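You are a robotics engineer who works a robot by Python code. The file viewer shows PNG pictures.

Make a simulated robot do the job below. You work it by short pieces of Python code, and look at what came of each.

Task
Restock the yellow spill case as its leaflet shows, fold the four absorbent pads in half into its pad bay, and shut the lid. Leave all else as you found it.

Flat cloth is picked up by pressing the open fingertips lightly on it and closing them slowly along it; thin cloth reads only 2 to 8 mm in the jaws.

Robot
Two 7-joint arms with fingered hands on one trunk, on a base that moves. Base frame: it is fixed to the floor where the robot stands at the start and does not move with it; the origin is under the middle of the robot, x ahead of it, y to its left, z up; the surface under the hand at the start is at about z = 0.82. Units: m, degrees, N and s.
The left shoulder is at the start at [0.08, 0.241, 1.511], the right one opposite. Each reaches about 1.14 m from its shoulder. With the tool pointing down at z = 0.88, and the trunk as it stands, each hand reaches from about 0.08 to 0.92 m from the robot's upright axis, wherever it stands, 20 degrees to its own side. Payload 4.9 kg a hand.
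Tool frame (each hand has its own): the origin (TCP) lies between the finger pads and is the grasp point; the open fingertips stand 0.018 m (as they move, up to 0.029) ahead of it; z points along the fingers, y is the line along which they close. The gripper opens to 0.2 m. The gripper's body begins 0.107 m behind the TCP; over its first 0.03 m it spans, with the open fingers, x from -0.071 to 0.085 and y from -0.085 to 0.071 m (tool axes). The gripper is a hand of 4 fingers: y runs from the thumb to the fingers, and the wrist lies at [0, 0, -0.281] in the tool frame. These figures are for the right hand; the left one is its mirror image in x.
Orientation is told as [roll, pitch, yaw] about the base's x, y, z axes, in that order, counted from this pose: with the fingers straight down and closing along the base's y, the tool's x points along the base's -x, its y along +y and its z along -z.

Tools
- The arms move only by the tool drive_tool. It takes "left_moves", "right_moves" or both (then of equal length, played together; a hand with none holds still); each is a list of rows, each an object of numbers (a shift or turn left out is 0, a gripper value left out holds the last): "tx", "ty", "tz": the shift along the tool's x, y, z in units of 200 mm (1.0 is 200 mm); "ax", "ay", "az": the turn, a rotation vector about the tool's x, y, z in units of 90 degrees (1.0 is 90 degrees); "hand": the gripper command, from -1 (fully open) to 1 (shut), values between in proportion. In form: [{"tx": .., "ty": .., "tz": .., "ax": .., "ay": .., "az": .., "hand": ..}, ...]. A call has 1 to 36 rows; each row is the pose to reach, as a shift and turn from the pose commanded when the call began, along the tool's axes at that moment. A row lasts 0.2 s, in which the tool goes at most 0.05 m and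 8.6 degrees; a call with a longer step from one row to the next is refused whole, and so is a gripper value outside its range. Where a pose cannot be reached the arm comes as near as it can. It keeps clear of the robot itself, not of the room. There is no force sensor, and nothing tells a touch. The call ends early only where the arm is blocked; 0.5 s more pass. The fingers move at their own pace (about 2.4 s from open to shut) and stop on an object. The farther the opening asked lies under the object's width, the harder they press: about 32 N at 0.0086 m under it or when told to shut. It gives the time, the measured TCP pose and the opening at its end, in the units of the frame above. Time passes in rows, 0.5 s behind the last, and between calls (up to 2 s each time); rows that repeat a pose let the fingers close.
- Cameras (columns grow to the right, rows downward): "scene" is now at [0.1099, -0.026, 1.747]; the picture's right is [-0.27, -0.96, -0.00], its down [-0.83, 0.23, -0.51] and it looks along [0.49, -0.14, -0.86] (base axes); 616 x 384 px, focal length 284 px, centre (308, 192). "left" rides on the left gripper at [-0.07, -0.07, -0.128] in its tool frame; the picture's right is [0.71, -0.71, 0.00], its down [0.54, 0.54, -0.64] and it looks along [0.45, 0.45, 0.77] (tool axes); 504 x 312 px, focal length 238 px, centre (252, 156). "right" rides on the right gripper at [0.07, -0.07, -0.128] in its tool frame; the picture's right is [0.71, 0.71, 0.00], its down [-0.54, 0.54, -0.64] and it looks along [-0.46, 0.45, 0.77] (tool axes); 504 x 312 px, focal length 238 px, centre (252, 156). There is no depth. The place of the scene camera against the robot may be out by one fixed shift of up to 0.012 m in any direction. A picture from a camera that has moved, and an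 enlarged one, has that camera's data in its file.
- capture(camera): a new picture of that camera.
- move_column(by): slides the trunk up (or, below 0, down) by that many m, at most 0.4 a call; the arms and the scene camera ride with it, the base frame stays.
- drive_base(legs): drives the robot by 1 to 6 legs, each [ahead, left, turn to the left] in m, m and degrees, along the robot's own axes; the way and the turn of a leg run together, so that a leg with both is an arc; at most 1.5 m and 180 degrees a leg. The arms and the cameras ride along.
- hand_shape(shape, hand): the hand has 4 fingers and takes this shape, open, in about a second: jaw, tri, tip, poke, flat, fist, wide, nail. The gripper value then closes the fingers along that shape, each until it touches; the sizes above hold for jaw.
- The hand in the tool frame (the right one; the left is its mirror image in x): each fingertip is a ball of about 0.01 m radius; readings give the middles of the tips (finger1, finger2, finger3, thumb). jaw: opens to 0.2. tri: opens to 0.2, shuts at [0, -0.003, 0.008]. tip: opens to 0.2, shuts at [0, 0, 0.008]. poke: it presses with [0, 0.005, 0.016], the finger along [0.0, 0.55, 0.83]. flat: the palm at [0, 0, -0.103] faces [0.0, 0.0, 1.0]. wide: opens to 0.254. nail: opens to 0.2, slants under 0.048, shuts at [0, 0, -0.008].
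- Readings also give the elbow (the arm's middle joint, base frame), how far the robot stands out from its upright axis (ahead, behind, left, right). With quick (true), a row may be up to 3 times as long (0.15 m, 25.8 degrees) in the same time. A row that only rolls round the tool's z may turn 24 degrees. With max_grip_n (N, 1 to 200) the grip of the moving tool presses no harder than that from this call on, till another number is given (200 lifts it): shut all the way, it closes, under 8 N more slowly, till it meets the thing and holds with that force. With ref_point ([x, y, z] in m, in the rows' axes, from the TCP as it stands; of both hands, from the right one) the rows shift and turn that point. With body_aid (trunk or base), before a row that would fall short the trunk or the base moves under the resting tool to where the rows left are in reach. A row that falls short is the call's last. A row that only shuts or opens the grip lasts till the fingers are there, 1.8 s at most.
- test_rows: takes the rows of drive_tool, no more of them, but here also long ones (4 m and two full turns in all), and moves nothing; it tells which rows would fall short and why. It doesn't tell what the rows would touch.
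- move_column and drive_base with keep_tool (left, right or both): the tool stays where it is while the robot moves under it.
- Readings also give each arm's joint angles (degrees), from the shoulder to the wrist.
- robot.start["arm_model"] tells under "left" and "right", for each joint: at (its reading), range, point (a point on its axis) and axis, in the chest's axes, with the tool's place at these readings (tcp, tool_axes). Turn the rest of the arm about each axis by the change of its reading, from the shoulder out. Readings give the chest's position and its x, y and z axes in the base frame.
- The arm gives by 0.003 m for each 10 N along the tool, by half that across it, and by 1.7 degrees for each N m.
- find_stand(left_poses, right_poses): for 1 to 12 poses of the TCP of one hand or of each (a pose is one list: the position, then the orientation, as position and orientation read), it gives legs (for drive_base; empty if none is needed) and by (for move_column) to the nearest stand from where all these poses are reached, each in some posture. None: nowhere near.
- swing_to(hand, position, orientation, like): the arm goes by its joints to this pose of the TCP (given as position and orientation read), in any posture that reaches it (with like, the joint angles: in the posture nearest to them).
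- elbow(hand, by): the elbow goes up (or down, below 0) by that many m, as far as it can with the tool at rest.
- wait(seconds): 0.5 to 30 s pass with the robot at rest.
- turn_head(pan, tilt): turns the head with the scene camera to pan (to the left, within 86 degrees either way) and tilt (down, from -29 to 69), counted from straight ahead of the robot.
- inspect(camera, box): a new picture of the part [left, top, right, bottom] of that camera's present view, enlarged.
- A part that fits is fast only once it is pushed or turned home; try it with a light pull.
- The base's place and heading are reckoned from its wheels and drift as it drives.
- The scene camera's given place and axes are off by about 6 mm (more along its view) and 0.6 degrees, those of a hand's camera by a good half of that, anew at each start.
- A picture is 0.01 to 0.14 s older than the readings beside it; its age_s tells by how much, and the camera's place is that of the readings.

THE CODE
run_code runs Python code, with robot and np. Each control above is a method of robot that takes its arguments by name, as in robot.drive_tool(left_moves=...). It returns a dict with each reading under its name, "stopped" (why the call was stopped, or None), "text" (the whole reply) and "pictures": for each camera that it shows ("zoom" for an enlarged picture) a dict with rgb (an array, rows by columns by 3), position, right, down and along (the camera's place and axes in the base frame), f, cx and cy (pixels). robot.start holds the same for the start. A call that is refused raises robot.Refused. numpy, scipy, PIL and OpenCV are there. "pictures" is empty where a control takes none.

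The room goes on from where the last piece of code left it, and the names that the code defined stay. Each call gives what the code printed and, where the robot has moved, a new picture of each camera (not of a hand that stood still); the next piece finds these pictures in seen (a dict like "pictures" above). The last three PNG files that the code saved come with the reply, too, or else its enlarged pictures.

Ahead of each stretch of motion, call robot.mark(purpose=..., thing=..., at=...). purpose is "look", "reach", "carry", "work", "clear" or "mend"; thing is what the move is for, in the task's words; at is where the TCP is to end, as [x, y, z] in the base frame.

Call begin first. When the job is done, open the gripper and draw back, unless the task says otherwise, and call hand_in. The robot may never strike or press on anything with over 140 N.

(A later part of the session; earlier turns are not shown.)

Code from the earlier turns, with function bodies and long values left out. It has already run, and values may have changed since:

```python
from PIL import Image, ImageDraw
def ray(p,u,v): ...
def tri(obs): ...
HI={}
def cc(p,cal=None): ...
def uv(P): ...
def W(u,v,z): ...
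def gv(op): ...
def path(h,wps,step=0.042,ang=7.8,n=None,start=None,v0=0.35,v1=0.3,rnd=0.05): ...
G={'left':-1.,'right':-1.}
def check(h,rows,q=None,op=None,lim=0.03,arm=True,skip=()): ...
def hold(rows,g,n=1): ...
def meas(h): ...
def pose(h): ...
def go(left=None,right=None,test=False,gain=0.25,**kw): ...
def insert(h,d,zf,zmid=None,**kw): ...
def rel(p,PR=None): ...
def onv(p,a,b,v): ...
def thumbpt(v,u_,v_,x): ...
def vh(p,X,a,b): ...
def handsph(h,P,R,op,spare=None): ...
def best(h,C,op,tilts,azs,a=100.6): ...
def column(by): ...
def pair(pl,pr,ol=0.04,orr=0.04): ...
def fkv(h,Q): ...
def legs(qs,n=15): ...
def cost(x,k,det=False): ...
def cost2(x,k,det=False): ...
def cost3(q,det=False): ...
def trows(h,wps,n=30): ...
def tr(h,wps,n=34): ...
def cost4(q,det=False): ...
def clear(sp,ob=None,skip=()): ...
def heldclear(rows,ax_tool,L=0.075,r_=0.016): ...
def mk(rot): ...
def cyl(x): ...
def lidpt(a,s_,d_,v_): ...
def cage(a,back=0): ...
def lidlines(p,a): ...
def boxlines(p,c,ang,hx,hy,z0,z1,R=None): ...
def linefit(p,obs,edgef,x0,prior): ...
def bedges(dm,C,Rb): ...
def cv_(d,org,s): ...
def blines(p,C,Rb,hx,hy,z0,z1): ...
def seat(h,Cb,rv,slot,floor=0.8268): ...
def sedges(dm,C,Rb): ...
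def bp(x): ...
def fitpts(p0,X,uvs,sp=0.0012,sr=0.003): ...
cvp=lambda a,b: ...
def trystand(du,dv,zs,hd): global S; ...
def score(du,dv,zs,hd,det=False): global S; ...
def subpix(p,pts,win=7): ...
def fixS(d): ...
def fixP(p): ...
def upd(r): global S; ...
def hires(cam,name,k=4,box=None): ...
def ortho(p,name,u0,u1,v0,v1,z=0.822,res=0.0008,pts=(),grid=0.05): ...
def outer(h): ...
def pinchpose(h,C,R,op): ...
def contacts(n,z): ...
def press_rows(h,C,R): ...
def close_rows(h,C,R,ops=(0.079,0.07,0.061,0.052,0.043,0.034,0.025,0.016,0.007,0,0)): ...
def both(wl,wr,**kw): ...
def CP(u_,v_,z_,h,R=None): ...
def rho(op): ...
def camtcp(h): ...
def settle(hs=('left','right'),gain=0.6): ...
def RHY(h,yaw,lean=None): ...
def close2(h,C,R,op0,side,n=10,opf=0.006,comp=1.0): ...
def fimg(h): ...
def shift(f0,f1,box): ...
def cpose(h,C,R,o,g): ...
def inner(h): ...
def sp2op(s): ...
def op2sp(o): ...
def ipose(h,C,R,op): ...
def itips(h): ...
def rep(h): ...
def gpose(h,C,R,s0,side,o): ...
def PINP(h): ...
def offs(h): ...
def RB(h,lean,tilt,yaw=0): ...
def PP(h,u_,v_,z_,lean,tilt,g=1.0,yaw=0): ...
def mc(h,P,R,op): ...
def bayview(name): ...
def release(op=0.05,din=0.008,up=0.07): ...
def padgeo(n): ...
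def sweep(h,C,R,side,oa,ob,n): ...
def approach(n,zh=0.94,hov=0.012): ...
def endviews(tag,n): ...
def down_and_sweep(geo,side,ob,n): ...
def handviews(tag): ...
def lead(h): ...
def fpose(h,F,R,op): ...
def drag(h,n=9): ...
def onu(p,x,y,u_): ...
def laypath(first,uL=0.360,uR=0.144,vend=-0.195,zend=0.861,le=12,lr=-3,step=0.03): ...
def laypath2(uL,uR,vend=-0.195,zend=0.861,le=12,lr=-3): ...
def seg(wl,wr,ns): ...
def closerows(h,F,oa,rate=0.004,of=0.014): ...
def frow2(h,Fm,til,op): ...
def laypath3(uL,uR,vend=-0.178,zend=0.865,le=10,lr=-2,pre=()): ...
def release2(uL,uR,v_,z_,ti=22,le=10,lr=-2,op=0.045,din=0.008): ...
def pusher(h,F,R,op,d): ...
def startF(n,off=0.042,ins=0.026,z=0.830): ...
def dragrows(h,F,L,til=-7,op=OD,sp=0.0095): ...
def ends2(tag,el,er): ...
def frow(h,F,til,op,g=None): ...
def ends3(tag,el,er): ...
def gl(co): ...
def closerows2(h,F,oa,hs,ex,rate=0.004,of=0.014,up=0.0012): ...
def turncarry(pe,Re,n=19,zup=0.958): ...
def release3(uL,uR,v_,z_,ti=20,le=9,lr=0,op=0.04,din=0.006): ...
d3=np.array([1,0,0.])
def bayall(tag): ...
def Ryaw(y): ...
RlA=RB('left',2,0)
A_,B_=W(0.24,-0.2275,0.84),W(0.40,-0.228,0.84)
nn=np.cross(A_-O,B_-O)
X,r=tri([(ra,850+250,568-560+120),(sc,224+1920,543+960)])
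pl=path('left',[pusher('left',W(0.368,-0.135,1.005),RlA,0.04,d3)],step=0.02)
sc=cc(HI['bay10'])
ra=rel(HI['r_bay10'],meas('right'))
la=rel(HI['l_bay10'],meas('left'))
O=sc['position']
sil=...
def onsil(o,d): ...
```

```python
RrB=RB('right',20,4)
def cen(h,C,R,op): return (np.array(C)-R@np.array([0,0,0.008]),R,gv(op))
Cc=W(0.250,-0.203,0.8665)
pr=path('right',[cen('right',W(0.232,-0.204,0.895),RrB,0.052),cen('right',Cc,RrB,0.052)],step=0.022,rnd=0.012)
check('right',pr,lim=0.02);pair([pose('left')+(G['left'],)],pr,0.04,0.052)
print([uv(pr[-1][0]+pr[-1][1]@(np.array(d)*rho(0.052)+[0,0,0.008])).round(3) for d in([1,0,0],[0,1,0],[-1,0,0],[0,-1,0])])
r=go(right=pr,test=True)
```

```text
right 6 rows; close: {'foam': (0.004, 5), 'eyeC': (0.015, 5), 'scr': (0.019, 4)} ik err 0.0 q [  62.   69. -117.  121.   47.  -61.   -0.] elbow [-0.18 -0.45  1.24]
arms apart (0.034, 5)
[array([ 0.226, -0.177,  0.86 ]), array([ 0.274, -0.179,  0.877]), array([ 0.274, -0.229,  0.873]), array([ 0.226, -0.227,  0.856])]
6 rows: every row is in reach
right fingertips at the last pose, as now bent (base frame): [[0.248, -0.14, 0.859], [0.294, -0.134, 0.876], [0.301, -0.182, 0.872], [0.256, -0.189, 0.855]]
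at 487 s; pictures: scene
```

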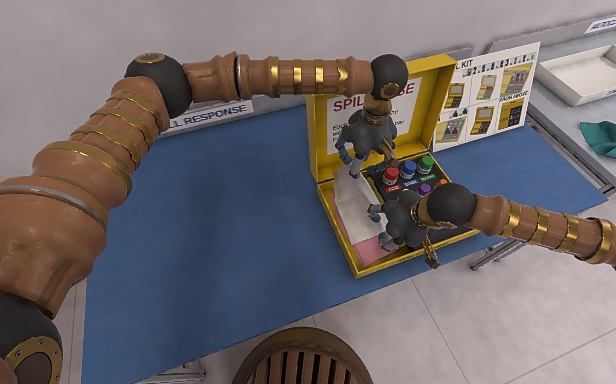

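```python
robot.mark(purpose='mend',thing='white absorbent pad',at=[float(x) for x in pr[-1][0]])
go(right=pr);rep('right')
bayall('bay11')
```

```text
right 6 rows; at uv [ 0.2447 -0.2017  0.8715] err mm [-2.6  1.8 -2.5] deg [-0.3  0.   0.1] open 0.0514 q [61.5, 69.5, -118.0, 121.9, 45.4, -62.1, 0.9] elbow uv [-0.178 -0.454  1.241] t 488.2
["right joints allow a turn about the tool's z of: [230.0, -220.0]"]
right open 0.0514 [[0.0362, 0.0006, 0.0087], [-0.0001, 0.0355, 0.0086], [-0.0346, -0.0004, 0.0085], [-0.0006, -0.0359, 0.0083]] 
  inner [array([ 0.2712, -0.1767,  0.8736]), array([ 0.2704, -0.2264,  0.8701])] cam-cmd [-0.6 -0.3 -1.5]
at 488 s; pictures: scene, right, bay.png, or.png, hands.png
```

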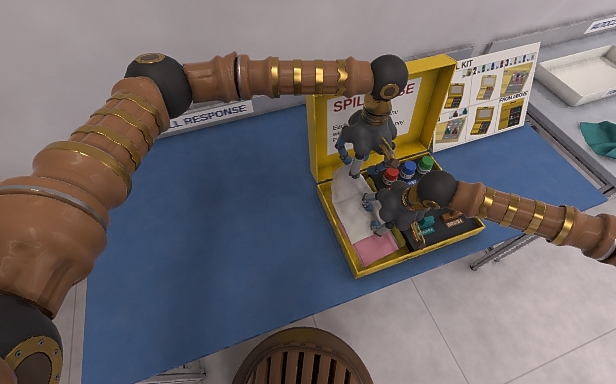

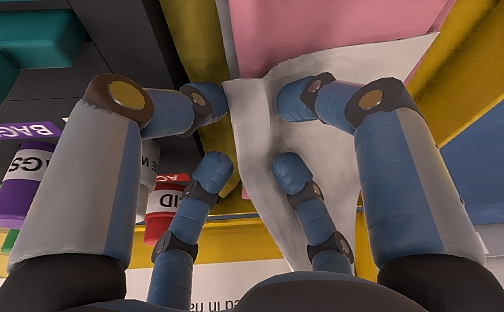

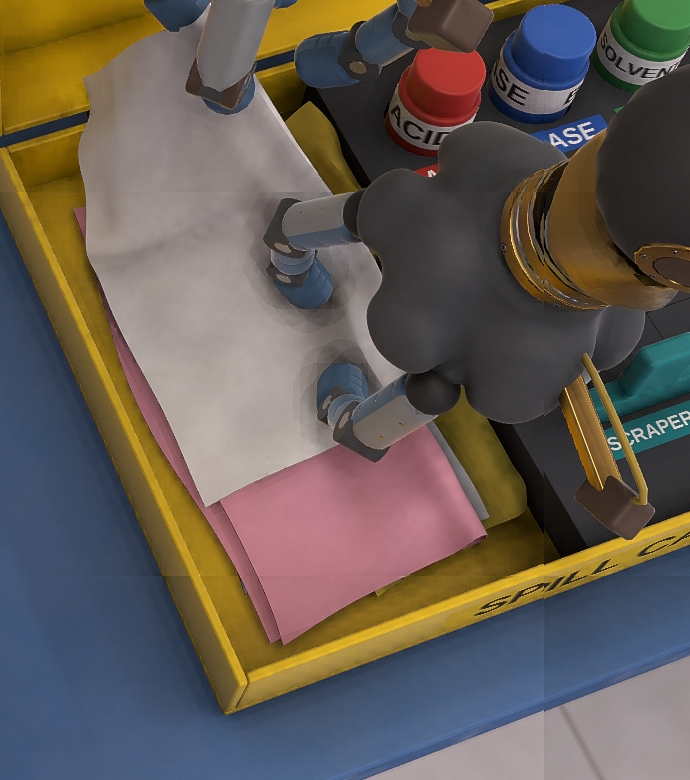

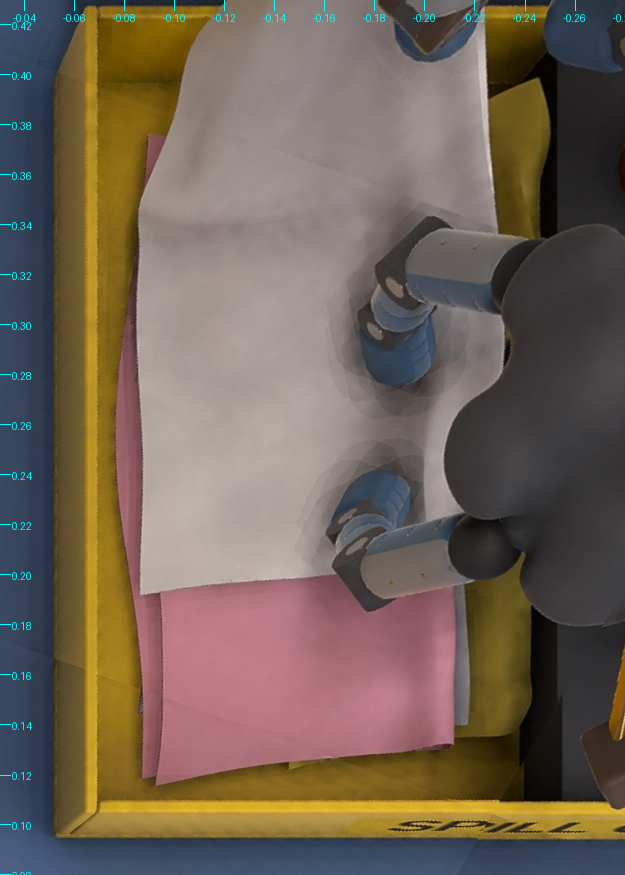

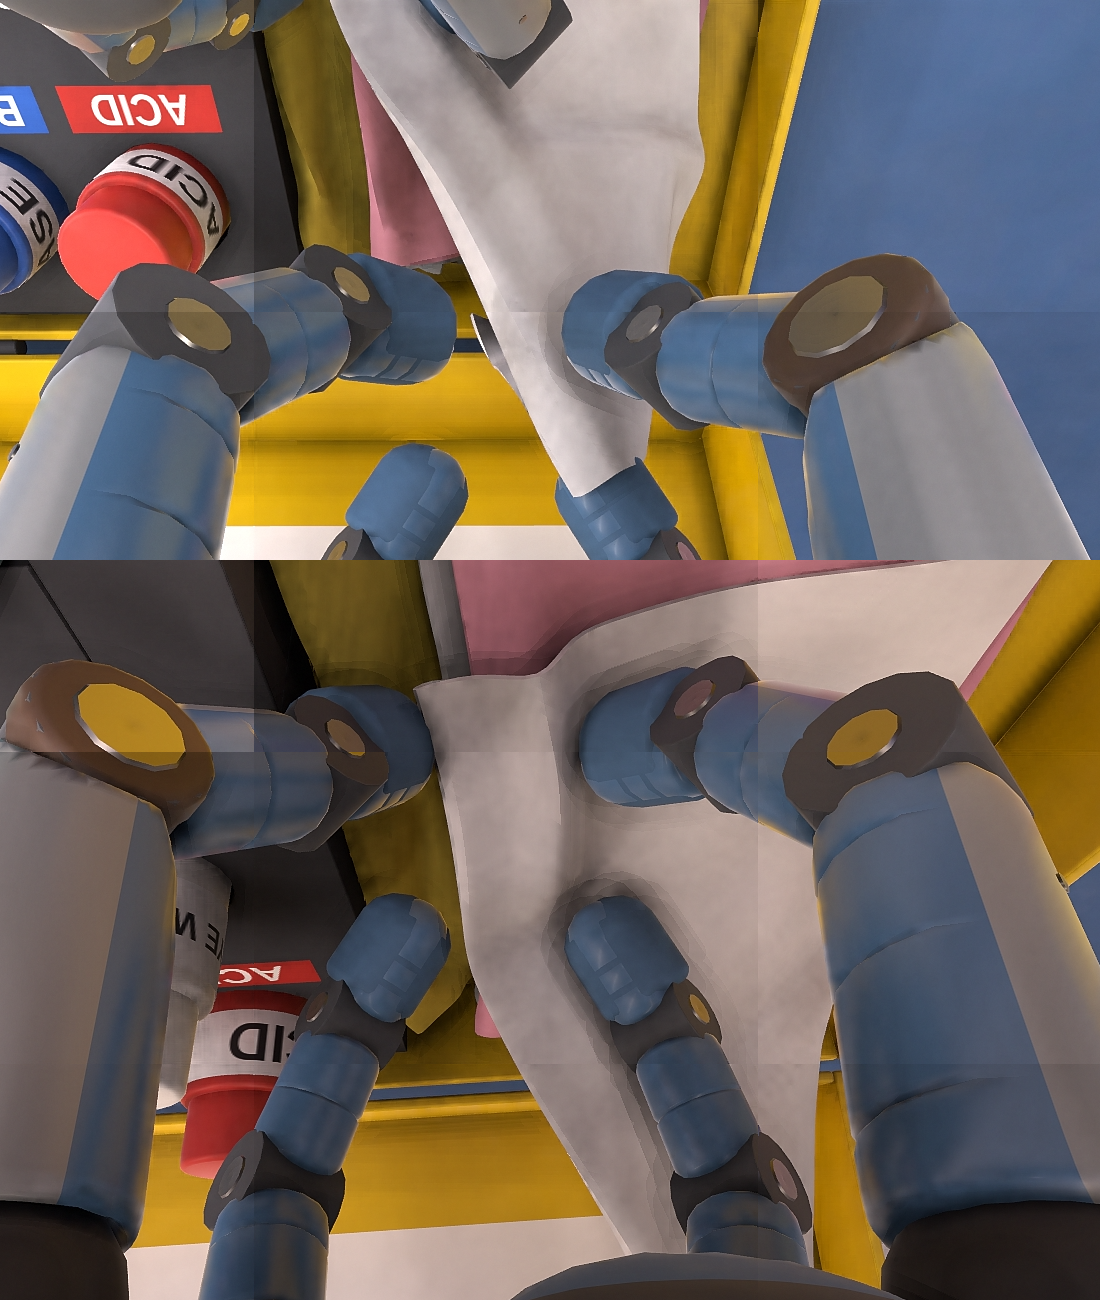

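```python
pr=[cen('right',Cc+W(-0.004,0.005,0.001)*t,RrB,0.052-(0.052-0.012)*t) for t in np.arange(1,9)/8]
pr.append((pr[-1][0],pr[-1][1],1.0))
robot.mark(purpose='mend',thing='white absorbent pad',at=[float(x) for x in pr[-1][0]])
go(right=pr,max_grip_n=6,gain=0);rep('right')
bayall('bay12')
```

```text
right 9 rows; at uv [ 0.2432 -0.197   0.8745] err mm [-0.   1.5 -0.5] deg [ 0.3 -0.   0. ] open 0.0292 q [61.9, 69.3, -118.1, 122.7, 45.3, -62.1, 1.2] elbow uv [-0.181 -0.453  1.235] t 490.9
["right joints allow a turn about the tool's z of: [230.0, -220.0]"]
right open 0.0292 [[0.0168, 0.0004, 0.0044], [-0.0001, 0.0179, 0.0048], [-0.0175, 0.0, 0.0048], [-0.0002, -0.0196, 0.0057]] 
  inner [array([ 0.2568, -0.1845,  0.8753]), array([ 0.2565, -0.2094,  0.8733])] cam-cmd [-0.9 -0.5  0.1]
at 491 s; pictures: scene, right, bay.png, or.png, hands.png
```

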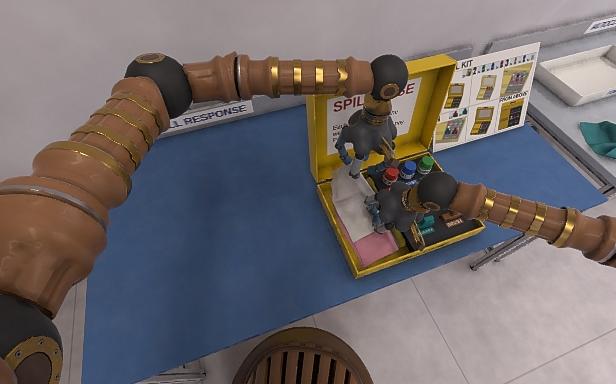

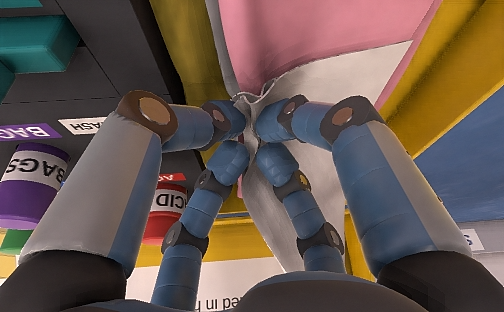

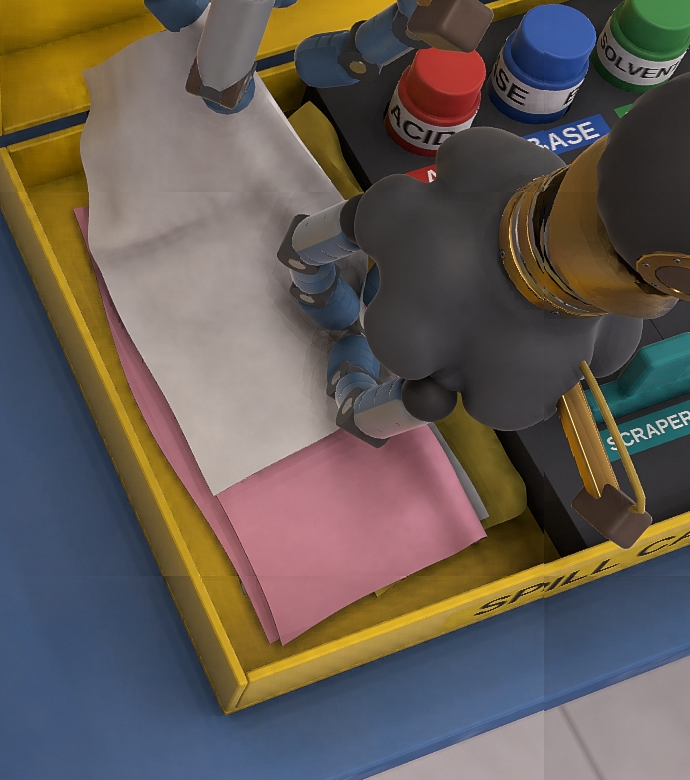

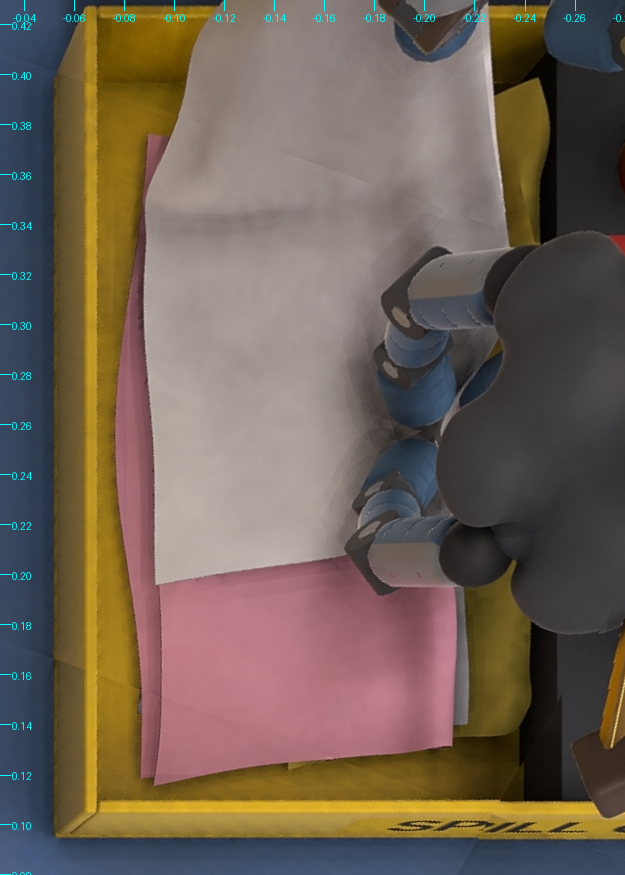

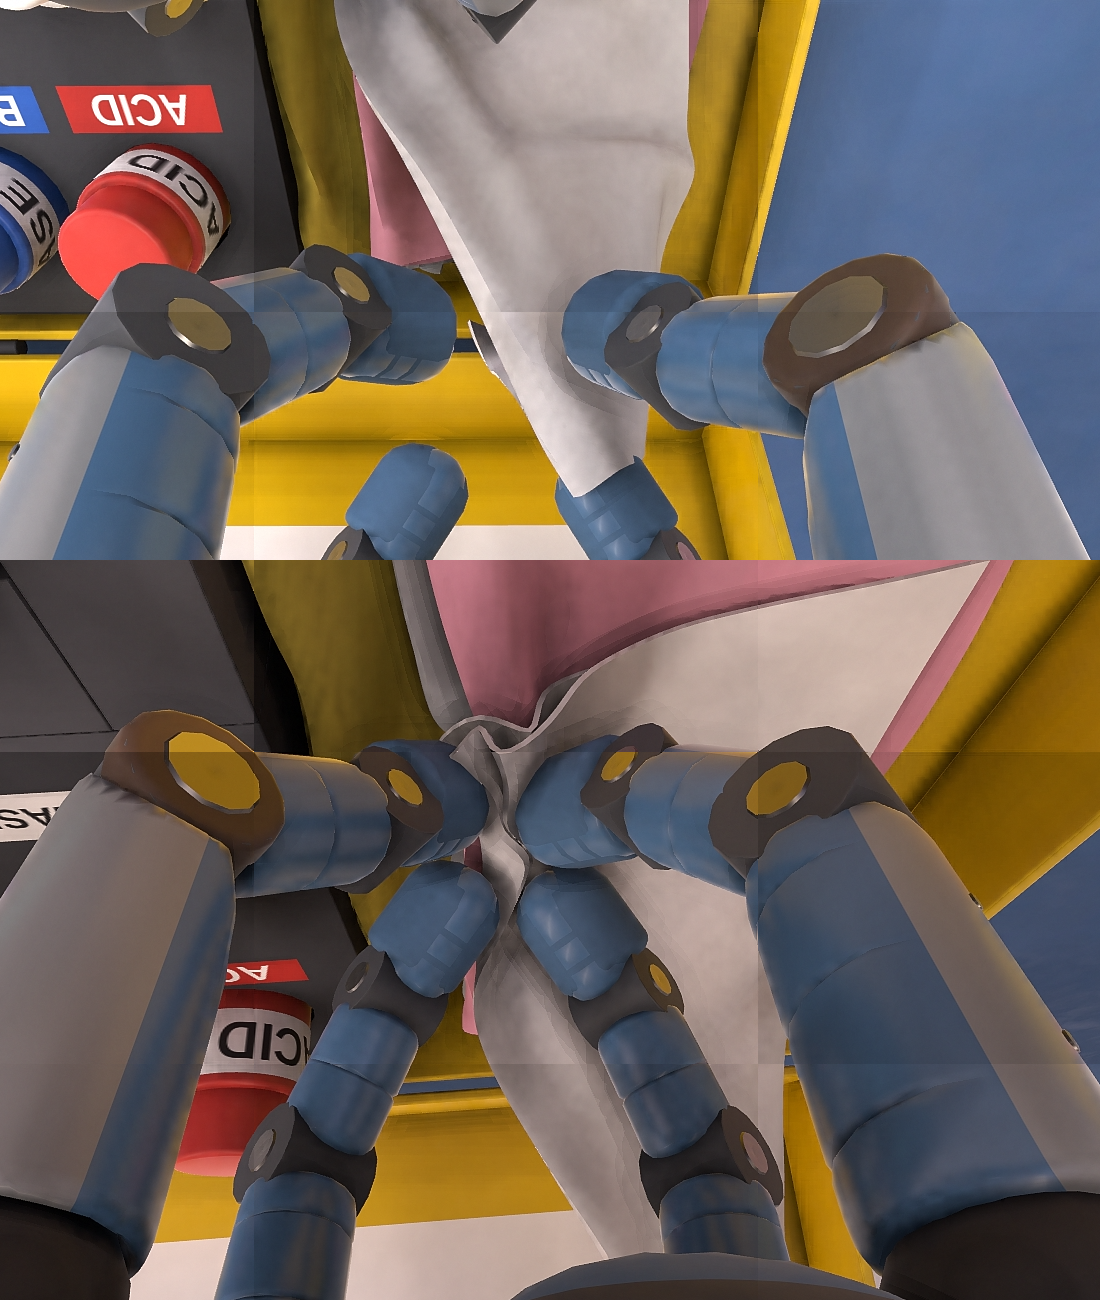

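```python
OFF={'right':offs('right')}
pn=uv(PINP('right'));print(pn)
def RP(u_,v_,z_,lean,tilt,g=1.0):
    R=RB('right',lean,tilt);return (W(u_,v_,z_)-R@OFF['right'],R,g)
pl,pr=both([pusher('left',W(0.372,-0.130,1.002),RlA,0.04,d3)],[RP(0.247,-0.188,0.904,20,3)],step=0.012)
pair(pl,pr,0.04,0.02)
robot.mark(purpose='mend',thing='white absorbent pad',at=[float(x) for x in pr[-1][0]])
go(left=pl,right=pr,max_grip_n=6);rep('right')
bayall('bay13')
```

```text
[ 0.2567 -0.1969  0.8743]
arms apart (0.035, 0)
left 5 rows; at uv [ 0.3524 -0.1526  1.0099] err mm [ 1.6 -1.7  0.6] deg [ 0.1 -0.2 -0.1] open 0.0398 q [16.4, 77.2, -92.5, 95.7, 74.6, -89.4, 62.1] elbow uv [0.42  0.256 1.31 ] t 492.6
right 5 rows; at uv [ 0.233  -0.1862  0.9034] err mm [-0.5  2.  -0.8] deg [-0.  -0.1 -0. ] open 0.0142 q [61.9, 70.6, -116.7, 127.4, 44.8, -66.3, 4.1] elbow uv [-0.177 -0.461  1.246] t 492.6
["left joints allow a turn about the tool's z of: [230.0, -120.0]", "right joints allow a turn about the tool's z of: [230.0, -230.0]"]
right open 0.0142 [[0.0157, 0.0004, 0.0076], [0.0008, 0.0169, 0.0085], [-0.0178, 0.0003, 0.0086], [0.0, -0.0175, 0.0085]] 
  inner [array([ 0.2467, -0.1735,  0.9   ]), array([ 0.248 , -0.1983,  0.8991])] cam-cmd [-0.9 -0.2 -0.6]
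at 493 s; pictures: scene, right, left, bay.png, or.png, hands.png
```

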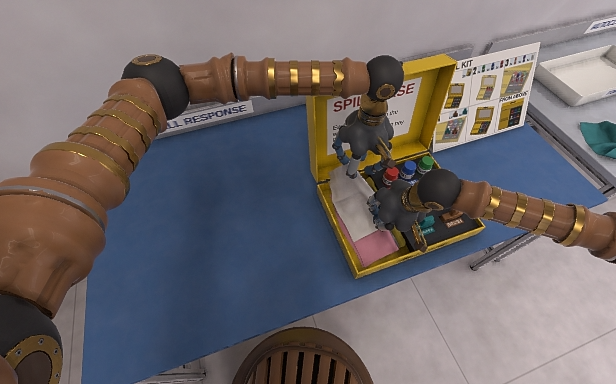

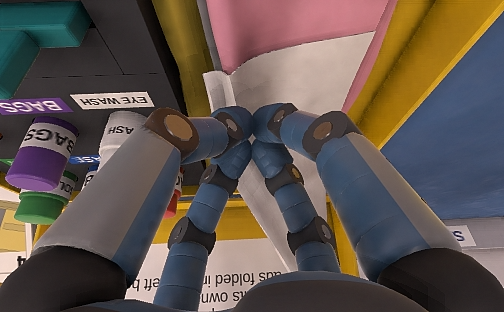

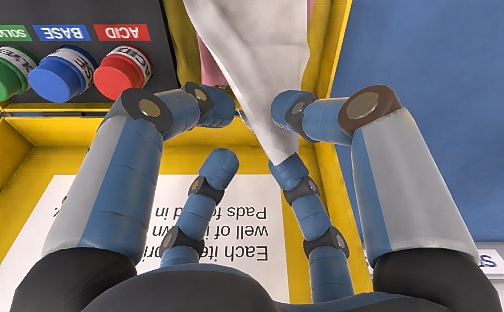

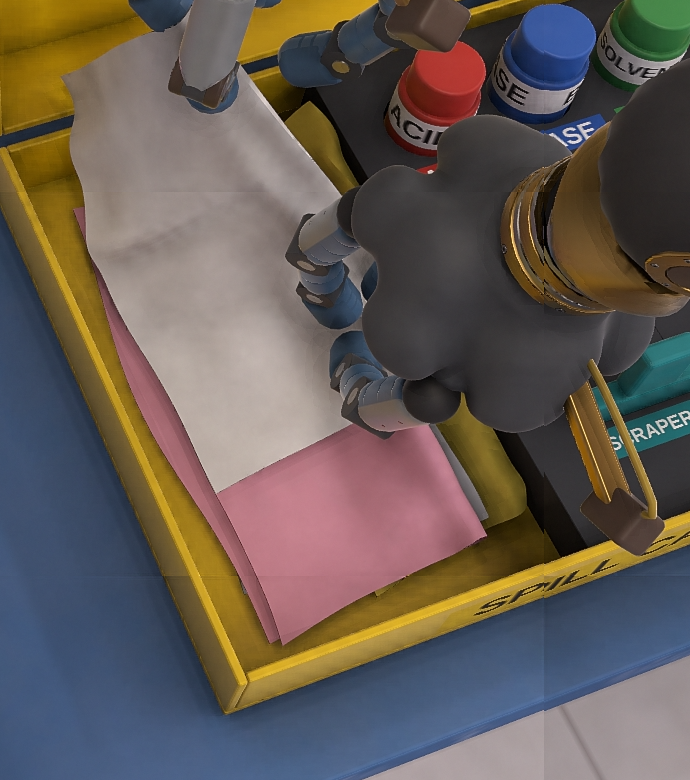

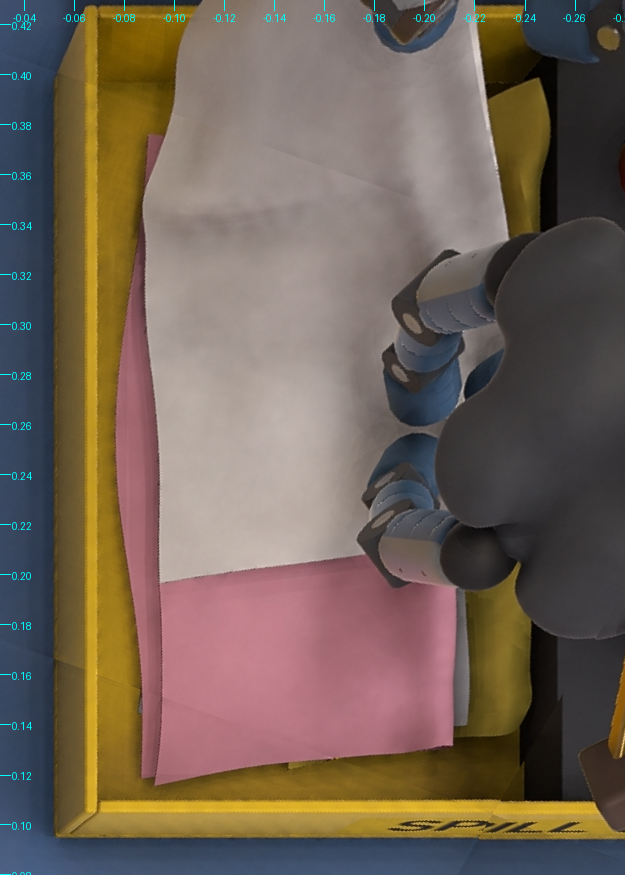

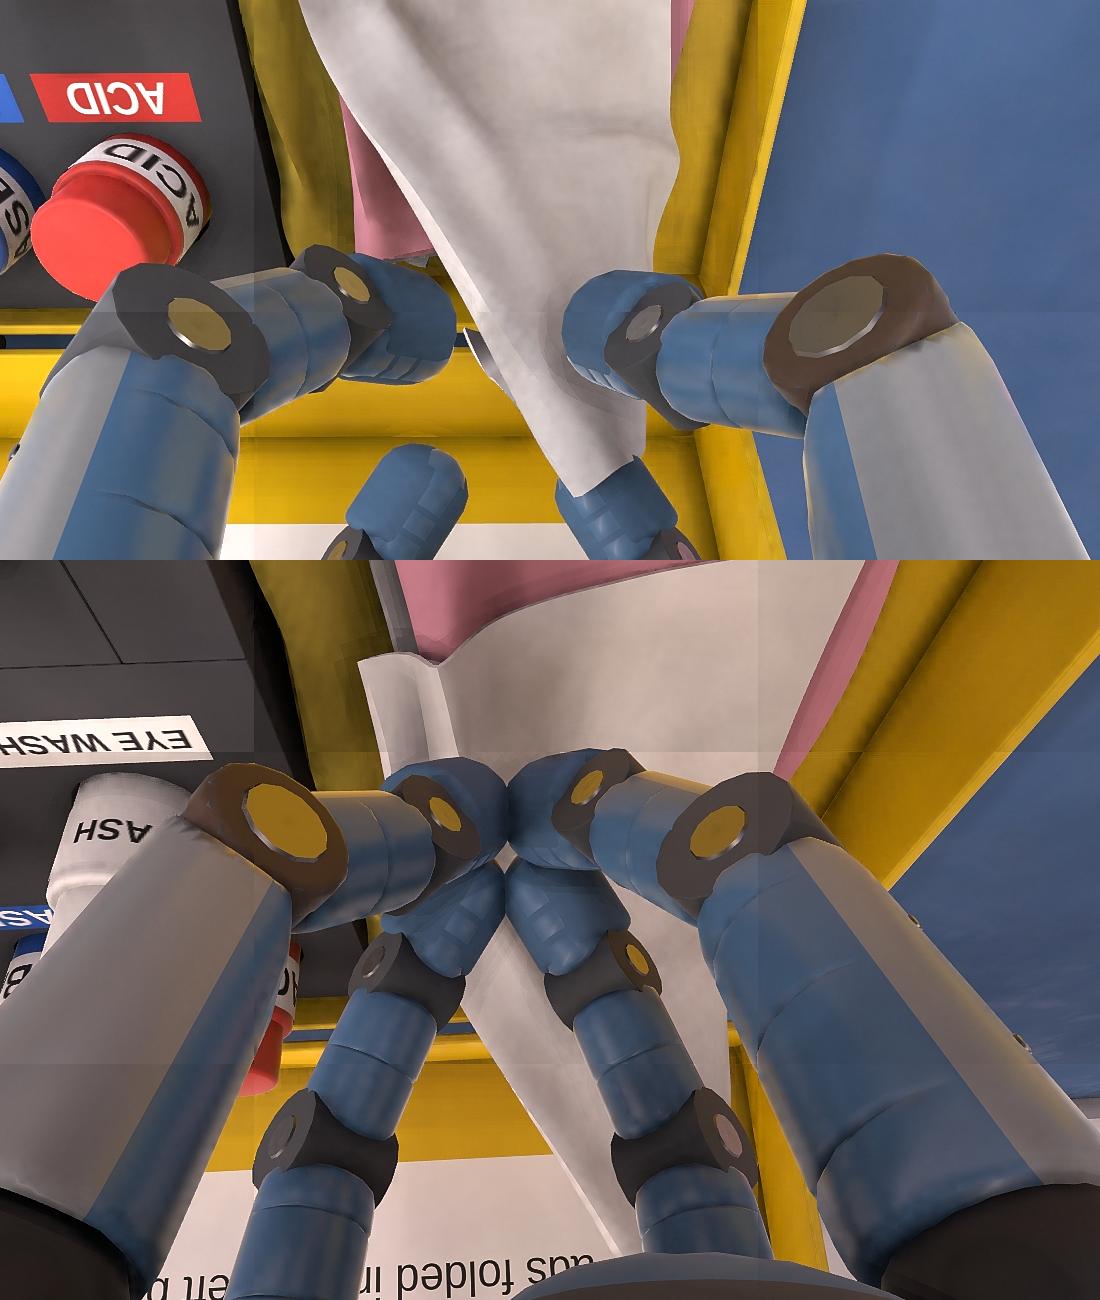

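```python
RrB=RB('right',17,4)
O1=0.068
C1=W(0.250,-0.196,0.868)
G0_=G['right']
pr=[cen('right',W(0.240,-0.192,0.899),RrB,0.03),cen('right',W(0.240,-0.196,0.898),RrB,0.052),cen('right',W(0.242,-0.197,0.893),RrB,O1),cen('right',W(0.247,-0.197,0.879),RrB,O1),cen('right',C1,RrB,O1)]
check('right',pr,lim=0.02);pair([pose('left')+(G['left'],)],pr,0.04,O1)
print([uv(pr[-1][0]+pr[-1][1]@(np.array(d)*rho(O1)+[0,0,0.008])).round(3) for d in([1,0,0],[0,1,0],[-1,0,0],[0,-1,0])])
```

```text
right 5 rows; close: {'foam': (0.006, 4)} ik err 0.0 q [  59.   70. -116.  120.   50.  -64.   -0.] elbow [-0.16 -0.45  1.24]
arms apart (0.025, 4)
[array([ 0.221, -0.165,  0.861]), array([ 0.279, -0.166,  0.879]), array([ 0.279, -0.227,  0.875]), array([ 0.221, -0.226,  0.857])]
at 493 s; pictures: none, as the robot has not moved
```

```python
robot.mark(purpose='mend',thing='white absorbent pad',at=[float(x) for x in pr[-1][0]])
go(right=pr,max_grip_n=12);rep('right')
bayall('bay14')
```

```text
right 5 rows; at uv [ 0.2464 -0.1973  0.8739] err mm [-1.2 -0.8 -1.7] deg [0.1 0.2 0.2] open 0.0682 q [59.3, 69.8, -116.4, 120.9, 49.4, -64.3, 0.0] elbow uv [-0.163 -0.455  1.243] t 494.5
["right joints allow a turn about the tool's z of: [230.0, -220.0]"]
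right open 0.0682 [[0.0444, -0.0002, 0.0083], [0.0002, 0.0437, 0.0079], [-0.0443, 0.0003, 0.0081], [0.0, -0.0437, 0.0077]] 
  inner [array([ 0.2781, -0.1663,  0.8775]), array([ 0.2791, -0.2283,  0.873 ])] cam-cmd [-0.2 -2.4 -1.1]
at 495 s; pictures: scene, right, bay.png, or.png, hands.png
```

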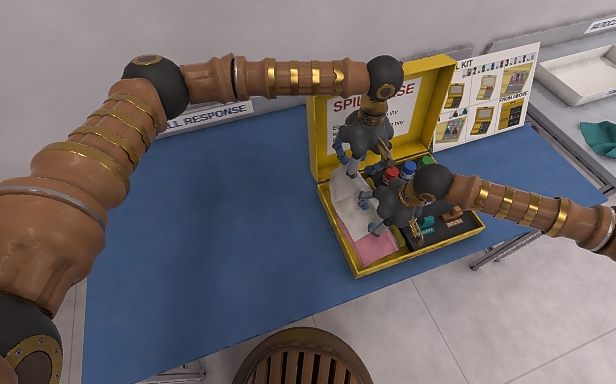

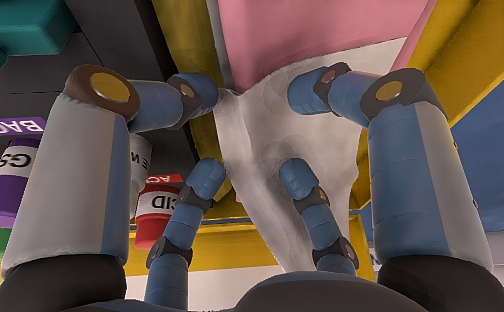

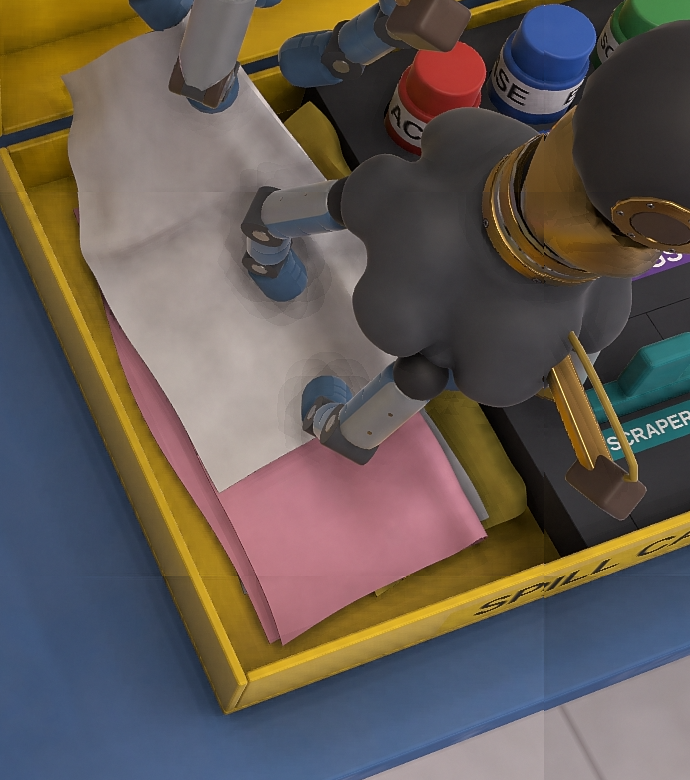

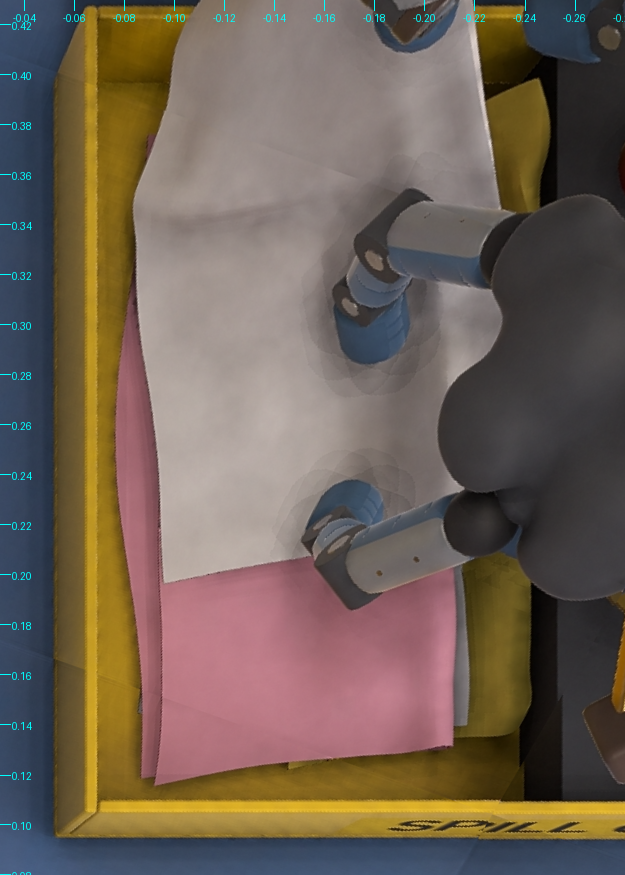

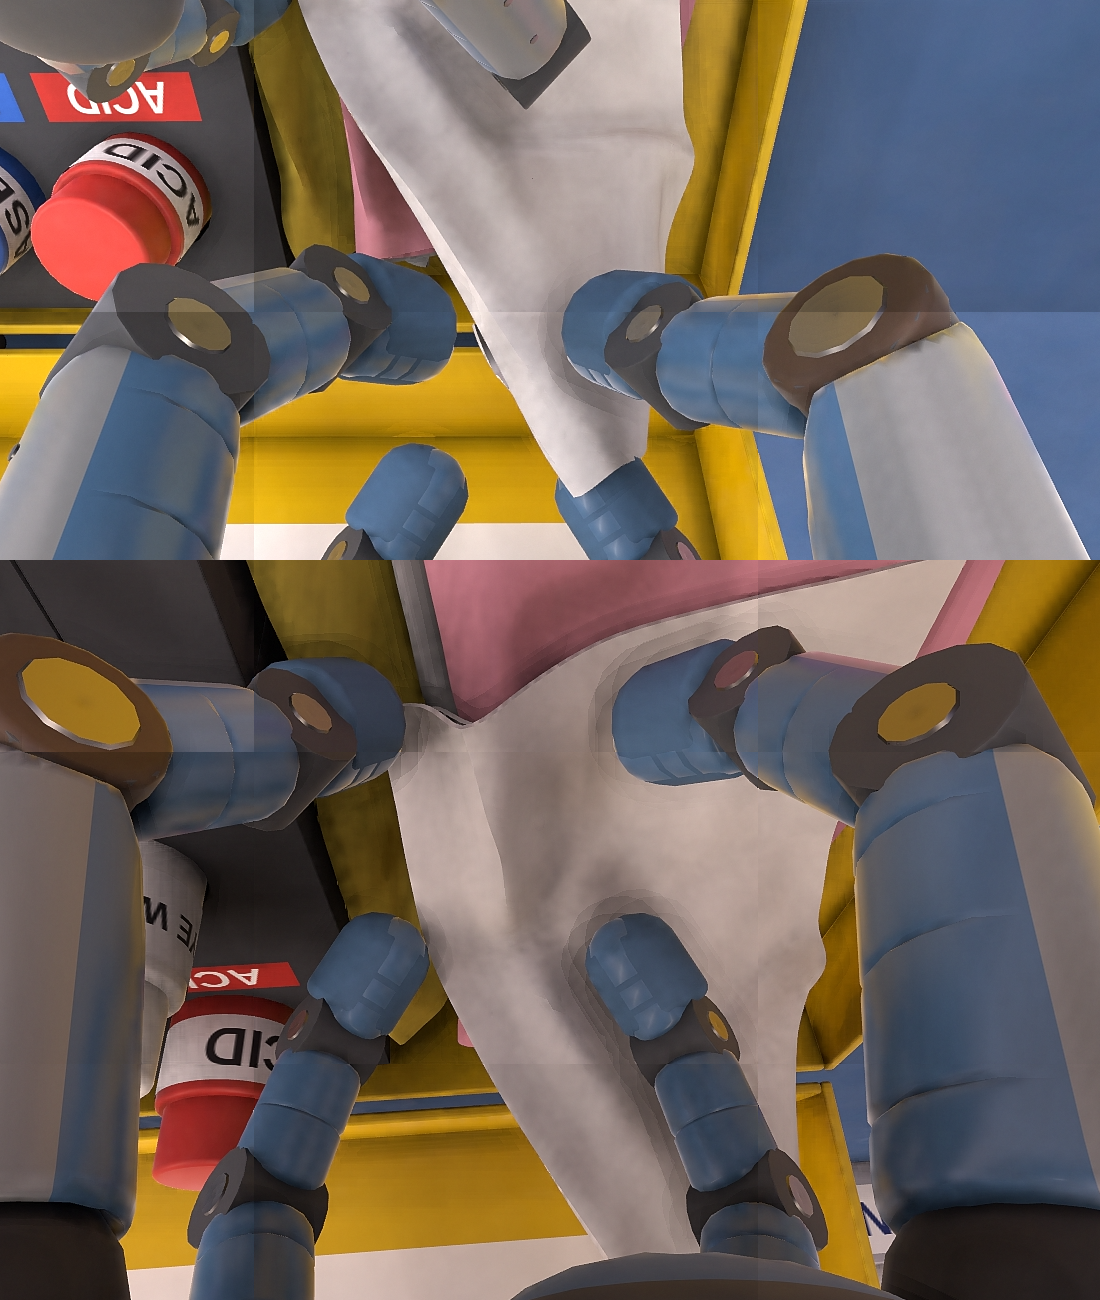

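```python
C2=W(0.254,-0.190,0.857)
pr=path('right',[cen('right',C2,RrB,O1)],step=0.008,n=3)
pl=[pose('left')+(G['left'],)]*2+path('left',[pusher('left',W(0.380,-0.130,1.022),RlA,0.04,d3)],step=0.01,n=4)
check('right',pr,lim=0.02);check('left',pl,lim=0.03);pair(pl,pr,0.04,O1)
print([uv(pr[-1][0]+pr[-1][1]@(np.array(d)*rho(O1)+[0,0,0.008])).round(3) for d in([1,0,0],[0,1,0],[-1,0,0],[0,-1,0])])
robot.mark(purpose='mend',thing='white absorbent pad',at=[float(x) for x in pr[-1][0]])
go(left=pl,right=pr,gain=0);rep('right')
bayall('bay15')
```

```text
right 3 rows; close: {'table': (0.016, 2), 'foam': (0.005, 1)} ik err 0.0 q [  58.   69. -117.  119.   49.  -64.    0.] elbow [-0.15 -0.45  1.23]
left 6 rows; close: {} ik err 0.0 q [ 16.  78. -91.  94.  76. -90.  61.] elbow [0.42 0.26 1.32]
arms apart (0.02, 1)
[array([ 0.225, -0.159,  0.85 ]), array([ 0.283, -0.16 ,  0.868]), array([ 0.283, -0.221,  0.864]), array([ 0.225, -0.22 ,  0.846])]
left 6 rows; at uv [ 0.3579 -0.1508  1.0291] err mm [-0.9  0.1 -0.2] deg [ 0.1 -0.2 -0.1] open 0.0398 q [16.6, 78.8, -91.5, 95.7, 76.4, -90.2, 61.6] elbow uv [0.424 0.26  1.325] t 496.9
right 6 rows; at uv [ 0.2501 -0.1894  0.8649] err mm [-1.5  1.1  0.3] deg [0.1 0.1 0.2] open 0.0684 q [58.2, 69.0, -117.0, 120.0, 48.2, -64.0, 0.9] elbow uv [-0.156 -0.451  1.235] t 496.9
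["left joints allow a turn about the tool's z of: [230.0, -120.0]", "right joints allow a turn about the tool's z of: [290.0, -220.0]"]
right open 0.0684 [[0.0444, -0.0002, 0.0083], [0.0002, 0.0437, 0.0079], [-0.0443, 0.0003, 0.0081], [0.0, -0.0437, 0.0077]] 
  inner [array([ 0.2818, -0.1584,  0.8685]), array([ 0.2828, -0.2204,  0.8641])] cam-cmd [-0.7 -1.3  0.5]
at 498 s; pictures: scene, right, left, bay.png, or.png, hands.png
```

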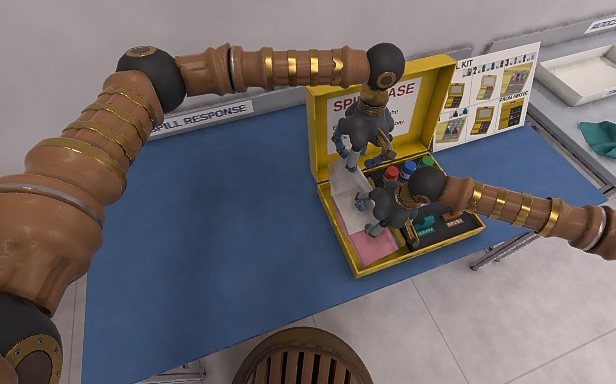

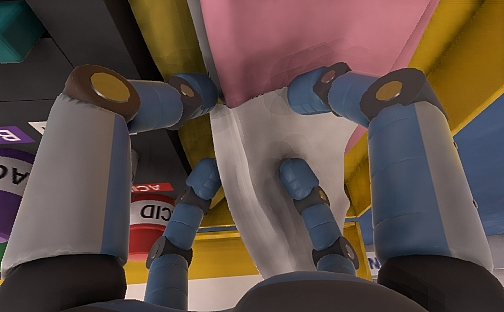

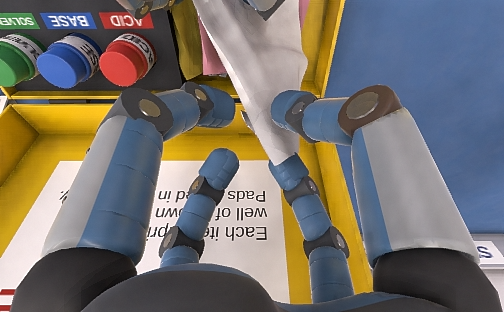

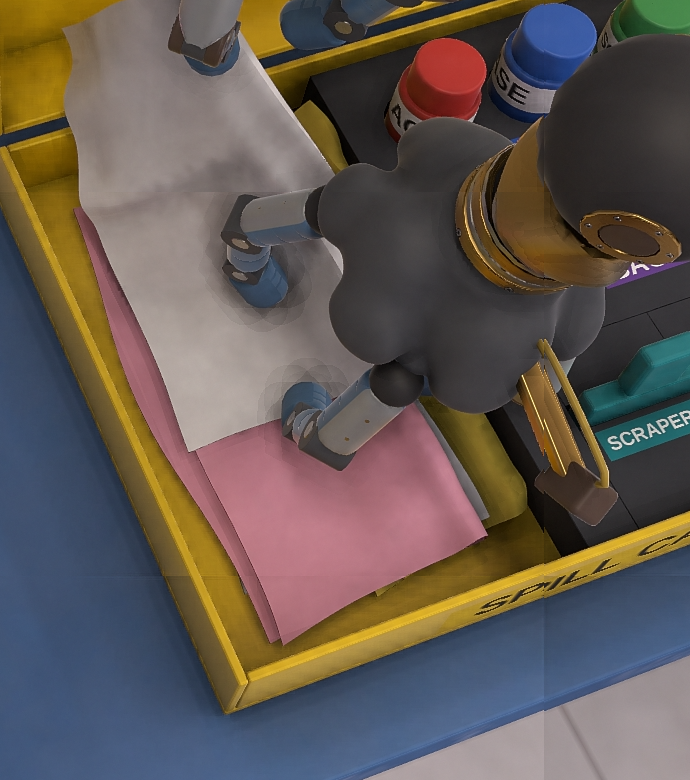

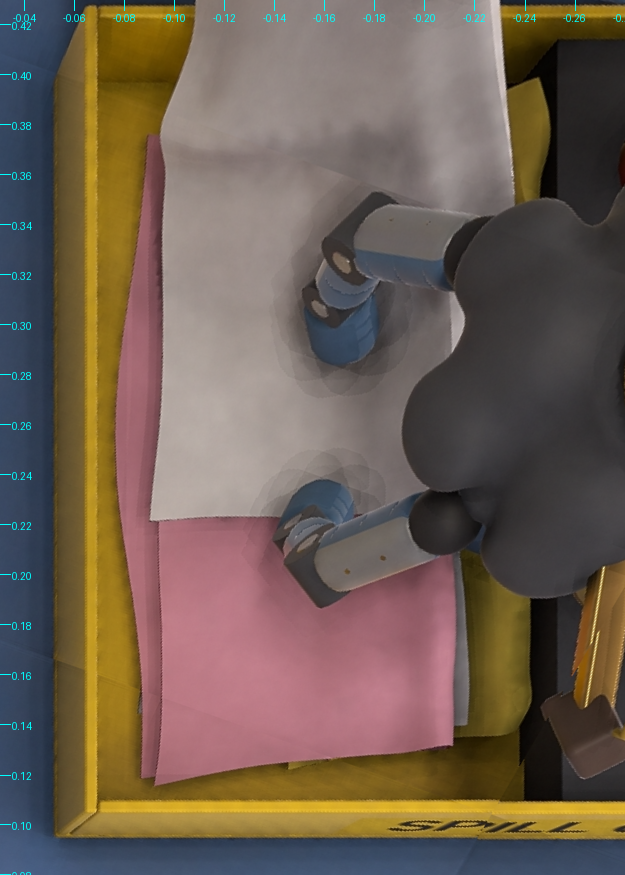

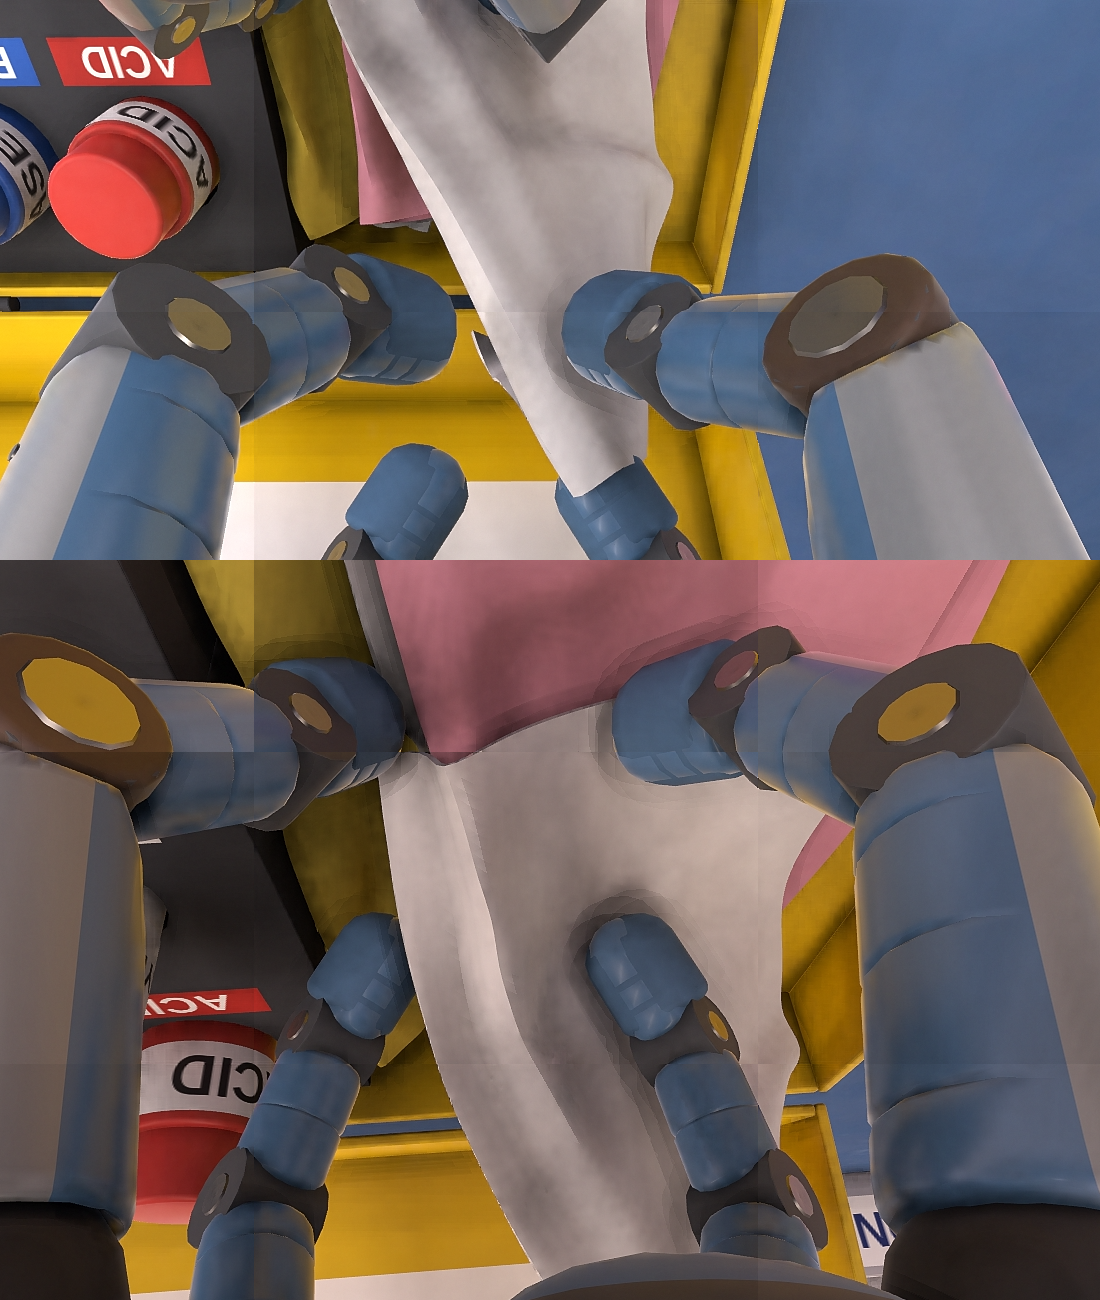

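```python
import inspect as _i
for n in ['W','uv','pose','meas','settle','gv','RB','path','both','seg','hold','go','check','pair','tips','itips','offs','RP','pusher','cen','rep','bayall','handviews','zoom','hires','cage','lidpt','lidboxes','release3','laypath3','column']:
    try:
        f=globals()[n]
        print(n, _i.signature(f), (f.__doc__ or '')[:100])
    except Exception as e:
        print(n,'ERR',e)
print(G)
print(rep('left'));print(rep('right'))
bayall('s0')
```

```text
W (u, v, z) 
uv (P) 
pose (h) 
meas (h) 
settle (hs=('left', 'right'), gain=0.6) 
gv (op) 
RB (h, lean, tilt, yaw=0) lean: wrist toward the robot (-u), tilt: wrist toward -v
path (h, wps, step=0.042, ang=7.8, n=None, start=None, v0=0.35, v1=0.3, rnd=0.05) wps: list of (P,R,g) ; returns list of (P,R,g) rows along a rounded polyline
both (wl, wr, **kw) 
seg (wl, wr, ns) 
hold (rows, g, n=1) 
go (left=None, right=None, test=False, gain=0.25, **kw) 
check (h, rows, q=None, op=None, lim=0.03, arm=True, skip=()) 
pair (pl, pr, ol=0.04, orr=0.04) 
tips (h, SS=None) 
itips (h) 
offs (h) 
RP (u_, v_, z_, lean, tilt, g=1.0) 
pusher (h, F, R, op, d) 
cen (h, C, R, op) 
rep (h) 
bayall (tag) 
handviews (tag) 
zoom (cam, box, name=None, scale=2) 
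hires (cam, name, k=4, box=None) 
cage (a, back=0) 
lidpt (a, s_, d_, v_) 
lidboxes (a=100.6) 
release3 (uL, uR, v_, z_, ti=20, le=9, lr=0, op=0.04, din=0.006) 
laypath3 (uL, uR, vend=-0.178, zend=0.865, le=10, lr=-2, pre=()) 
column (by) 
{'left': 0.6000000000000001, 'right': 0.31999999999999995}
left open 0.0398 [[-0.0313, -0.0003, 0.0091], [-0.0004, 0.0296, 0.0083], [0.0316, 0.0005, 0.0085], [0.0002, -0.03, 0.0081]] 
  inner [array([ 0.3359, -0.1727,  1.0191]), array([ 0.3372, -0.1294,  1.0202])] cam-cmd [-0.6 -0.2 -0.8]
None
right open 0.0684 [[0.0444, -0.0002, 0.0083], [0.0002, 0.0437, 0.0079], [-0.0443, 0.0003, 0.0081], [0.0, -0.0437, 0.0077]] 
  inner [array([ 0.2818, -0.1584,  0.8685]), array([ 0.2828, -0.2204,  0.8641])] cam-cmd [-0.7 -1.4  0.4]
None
at 498 s; pictures: bay.png, or.png, hands.png
```

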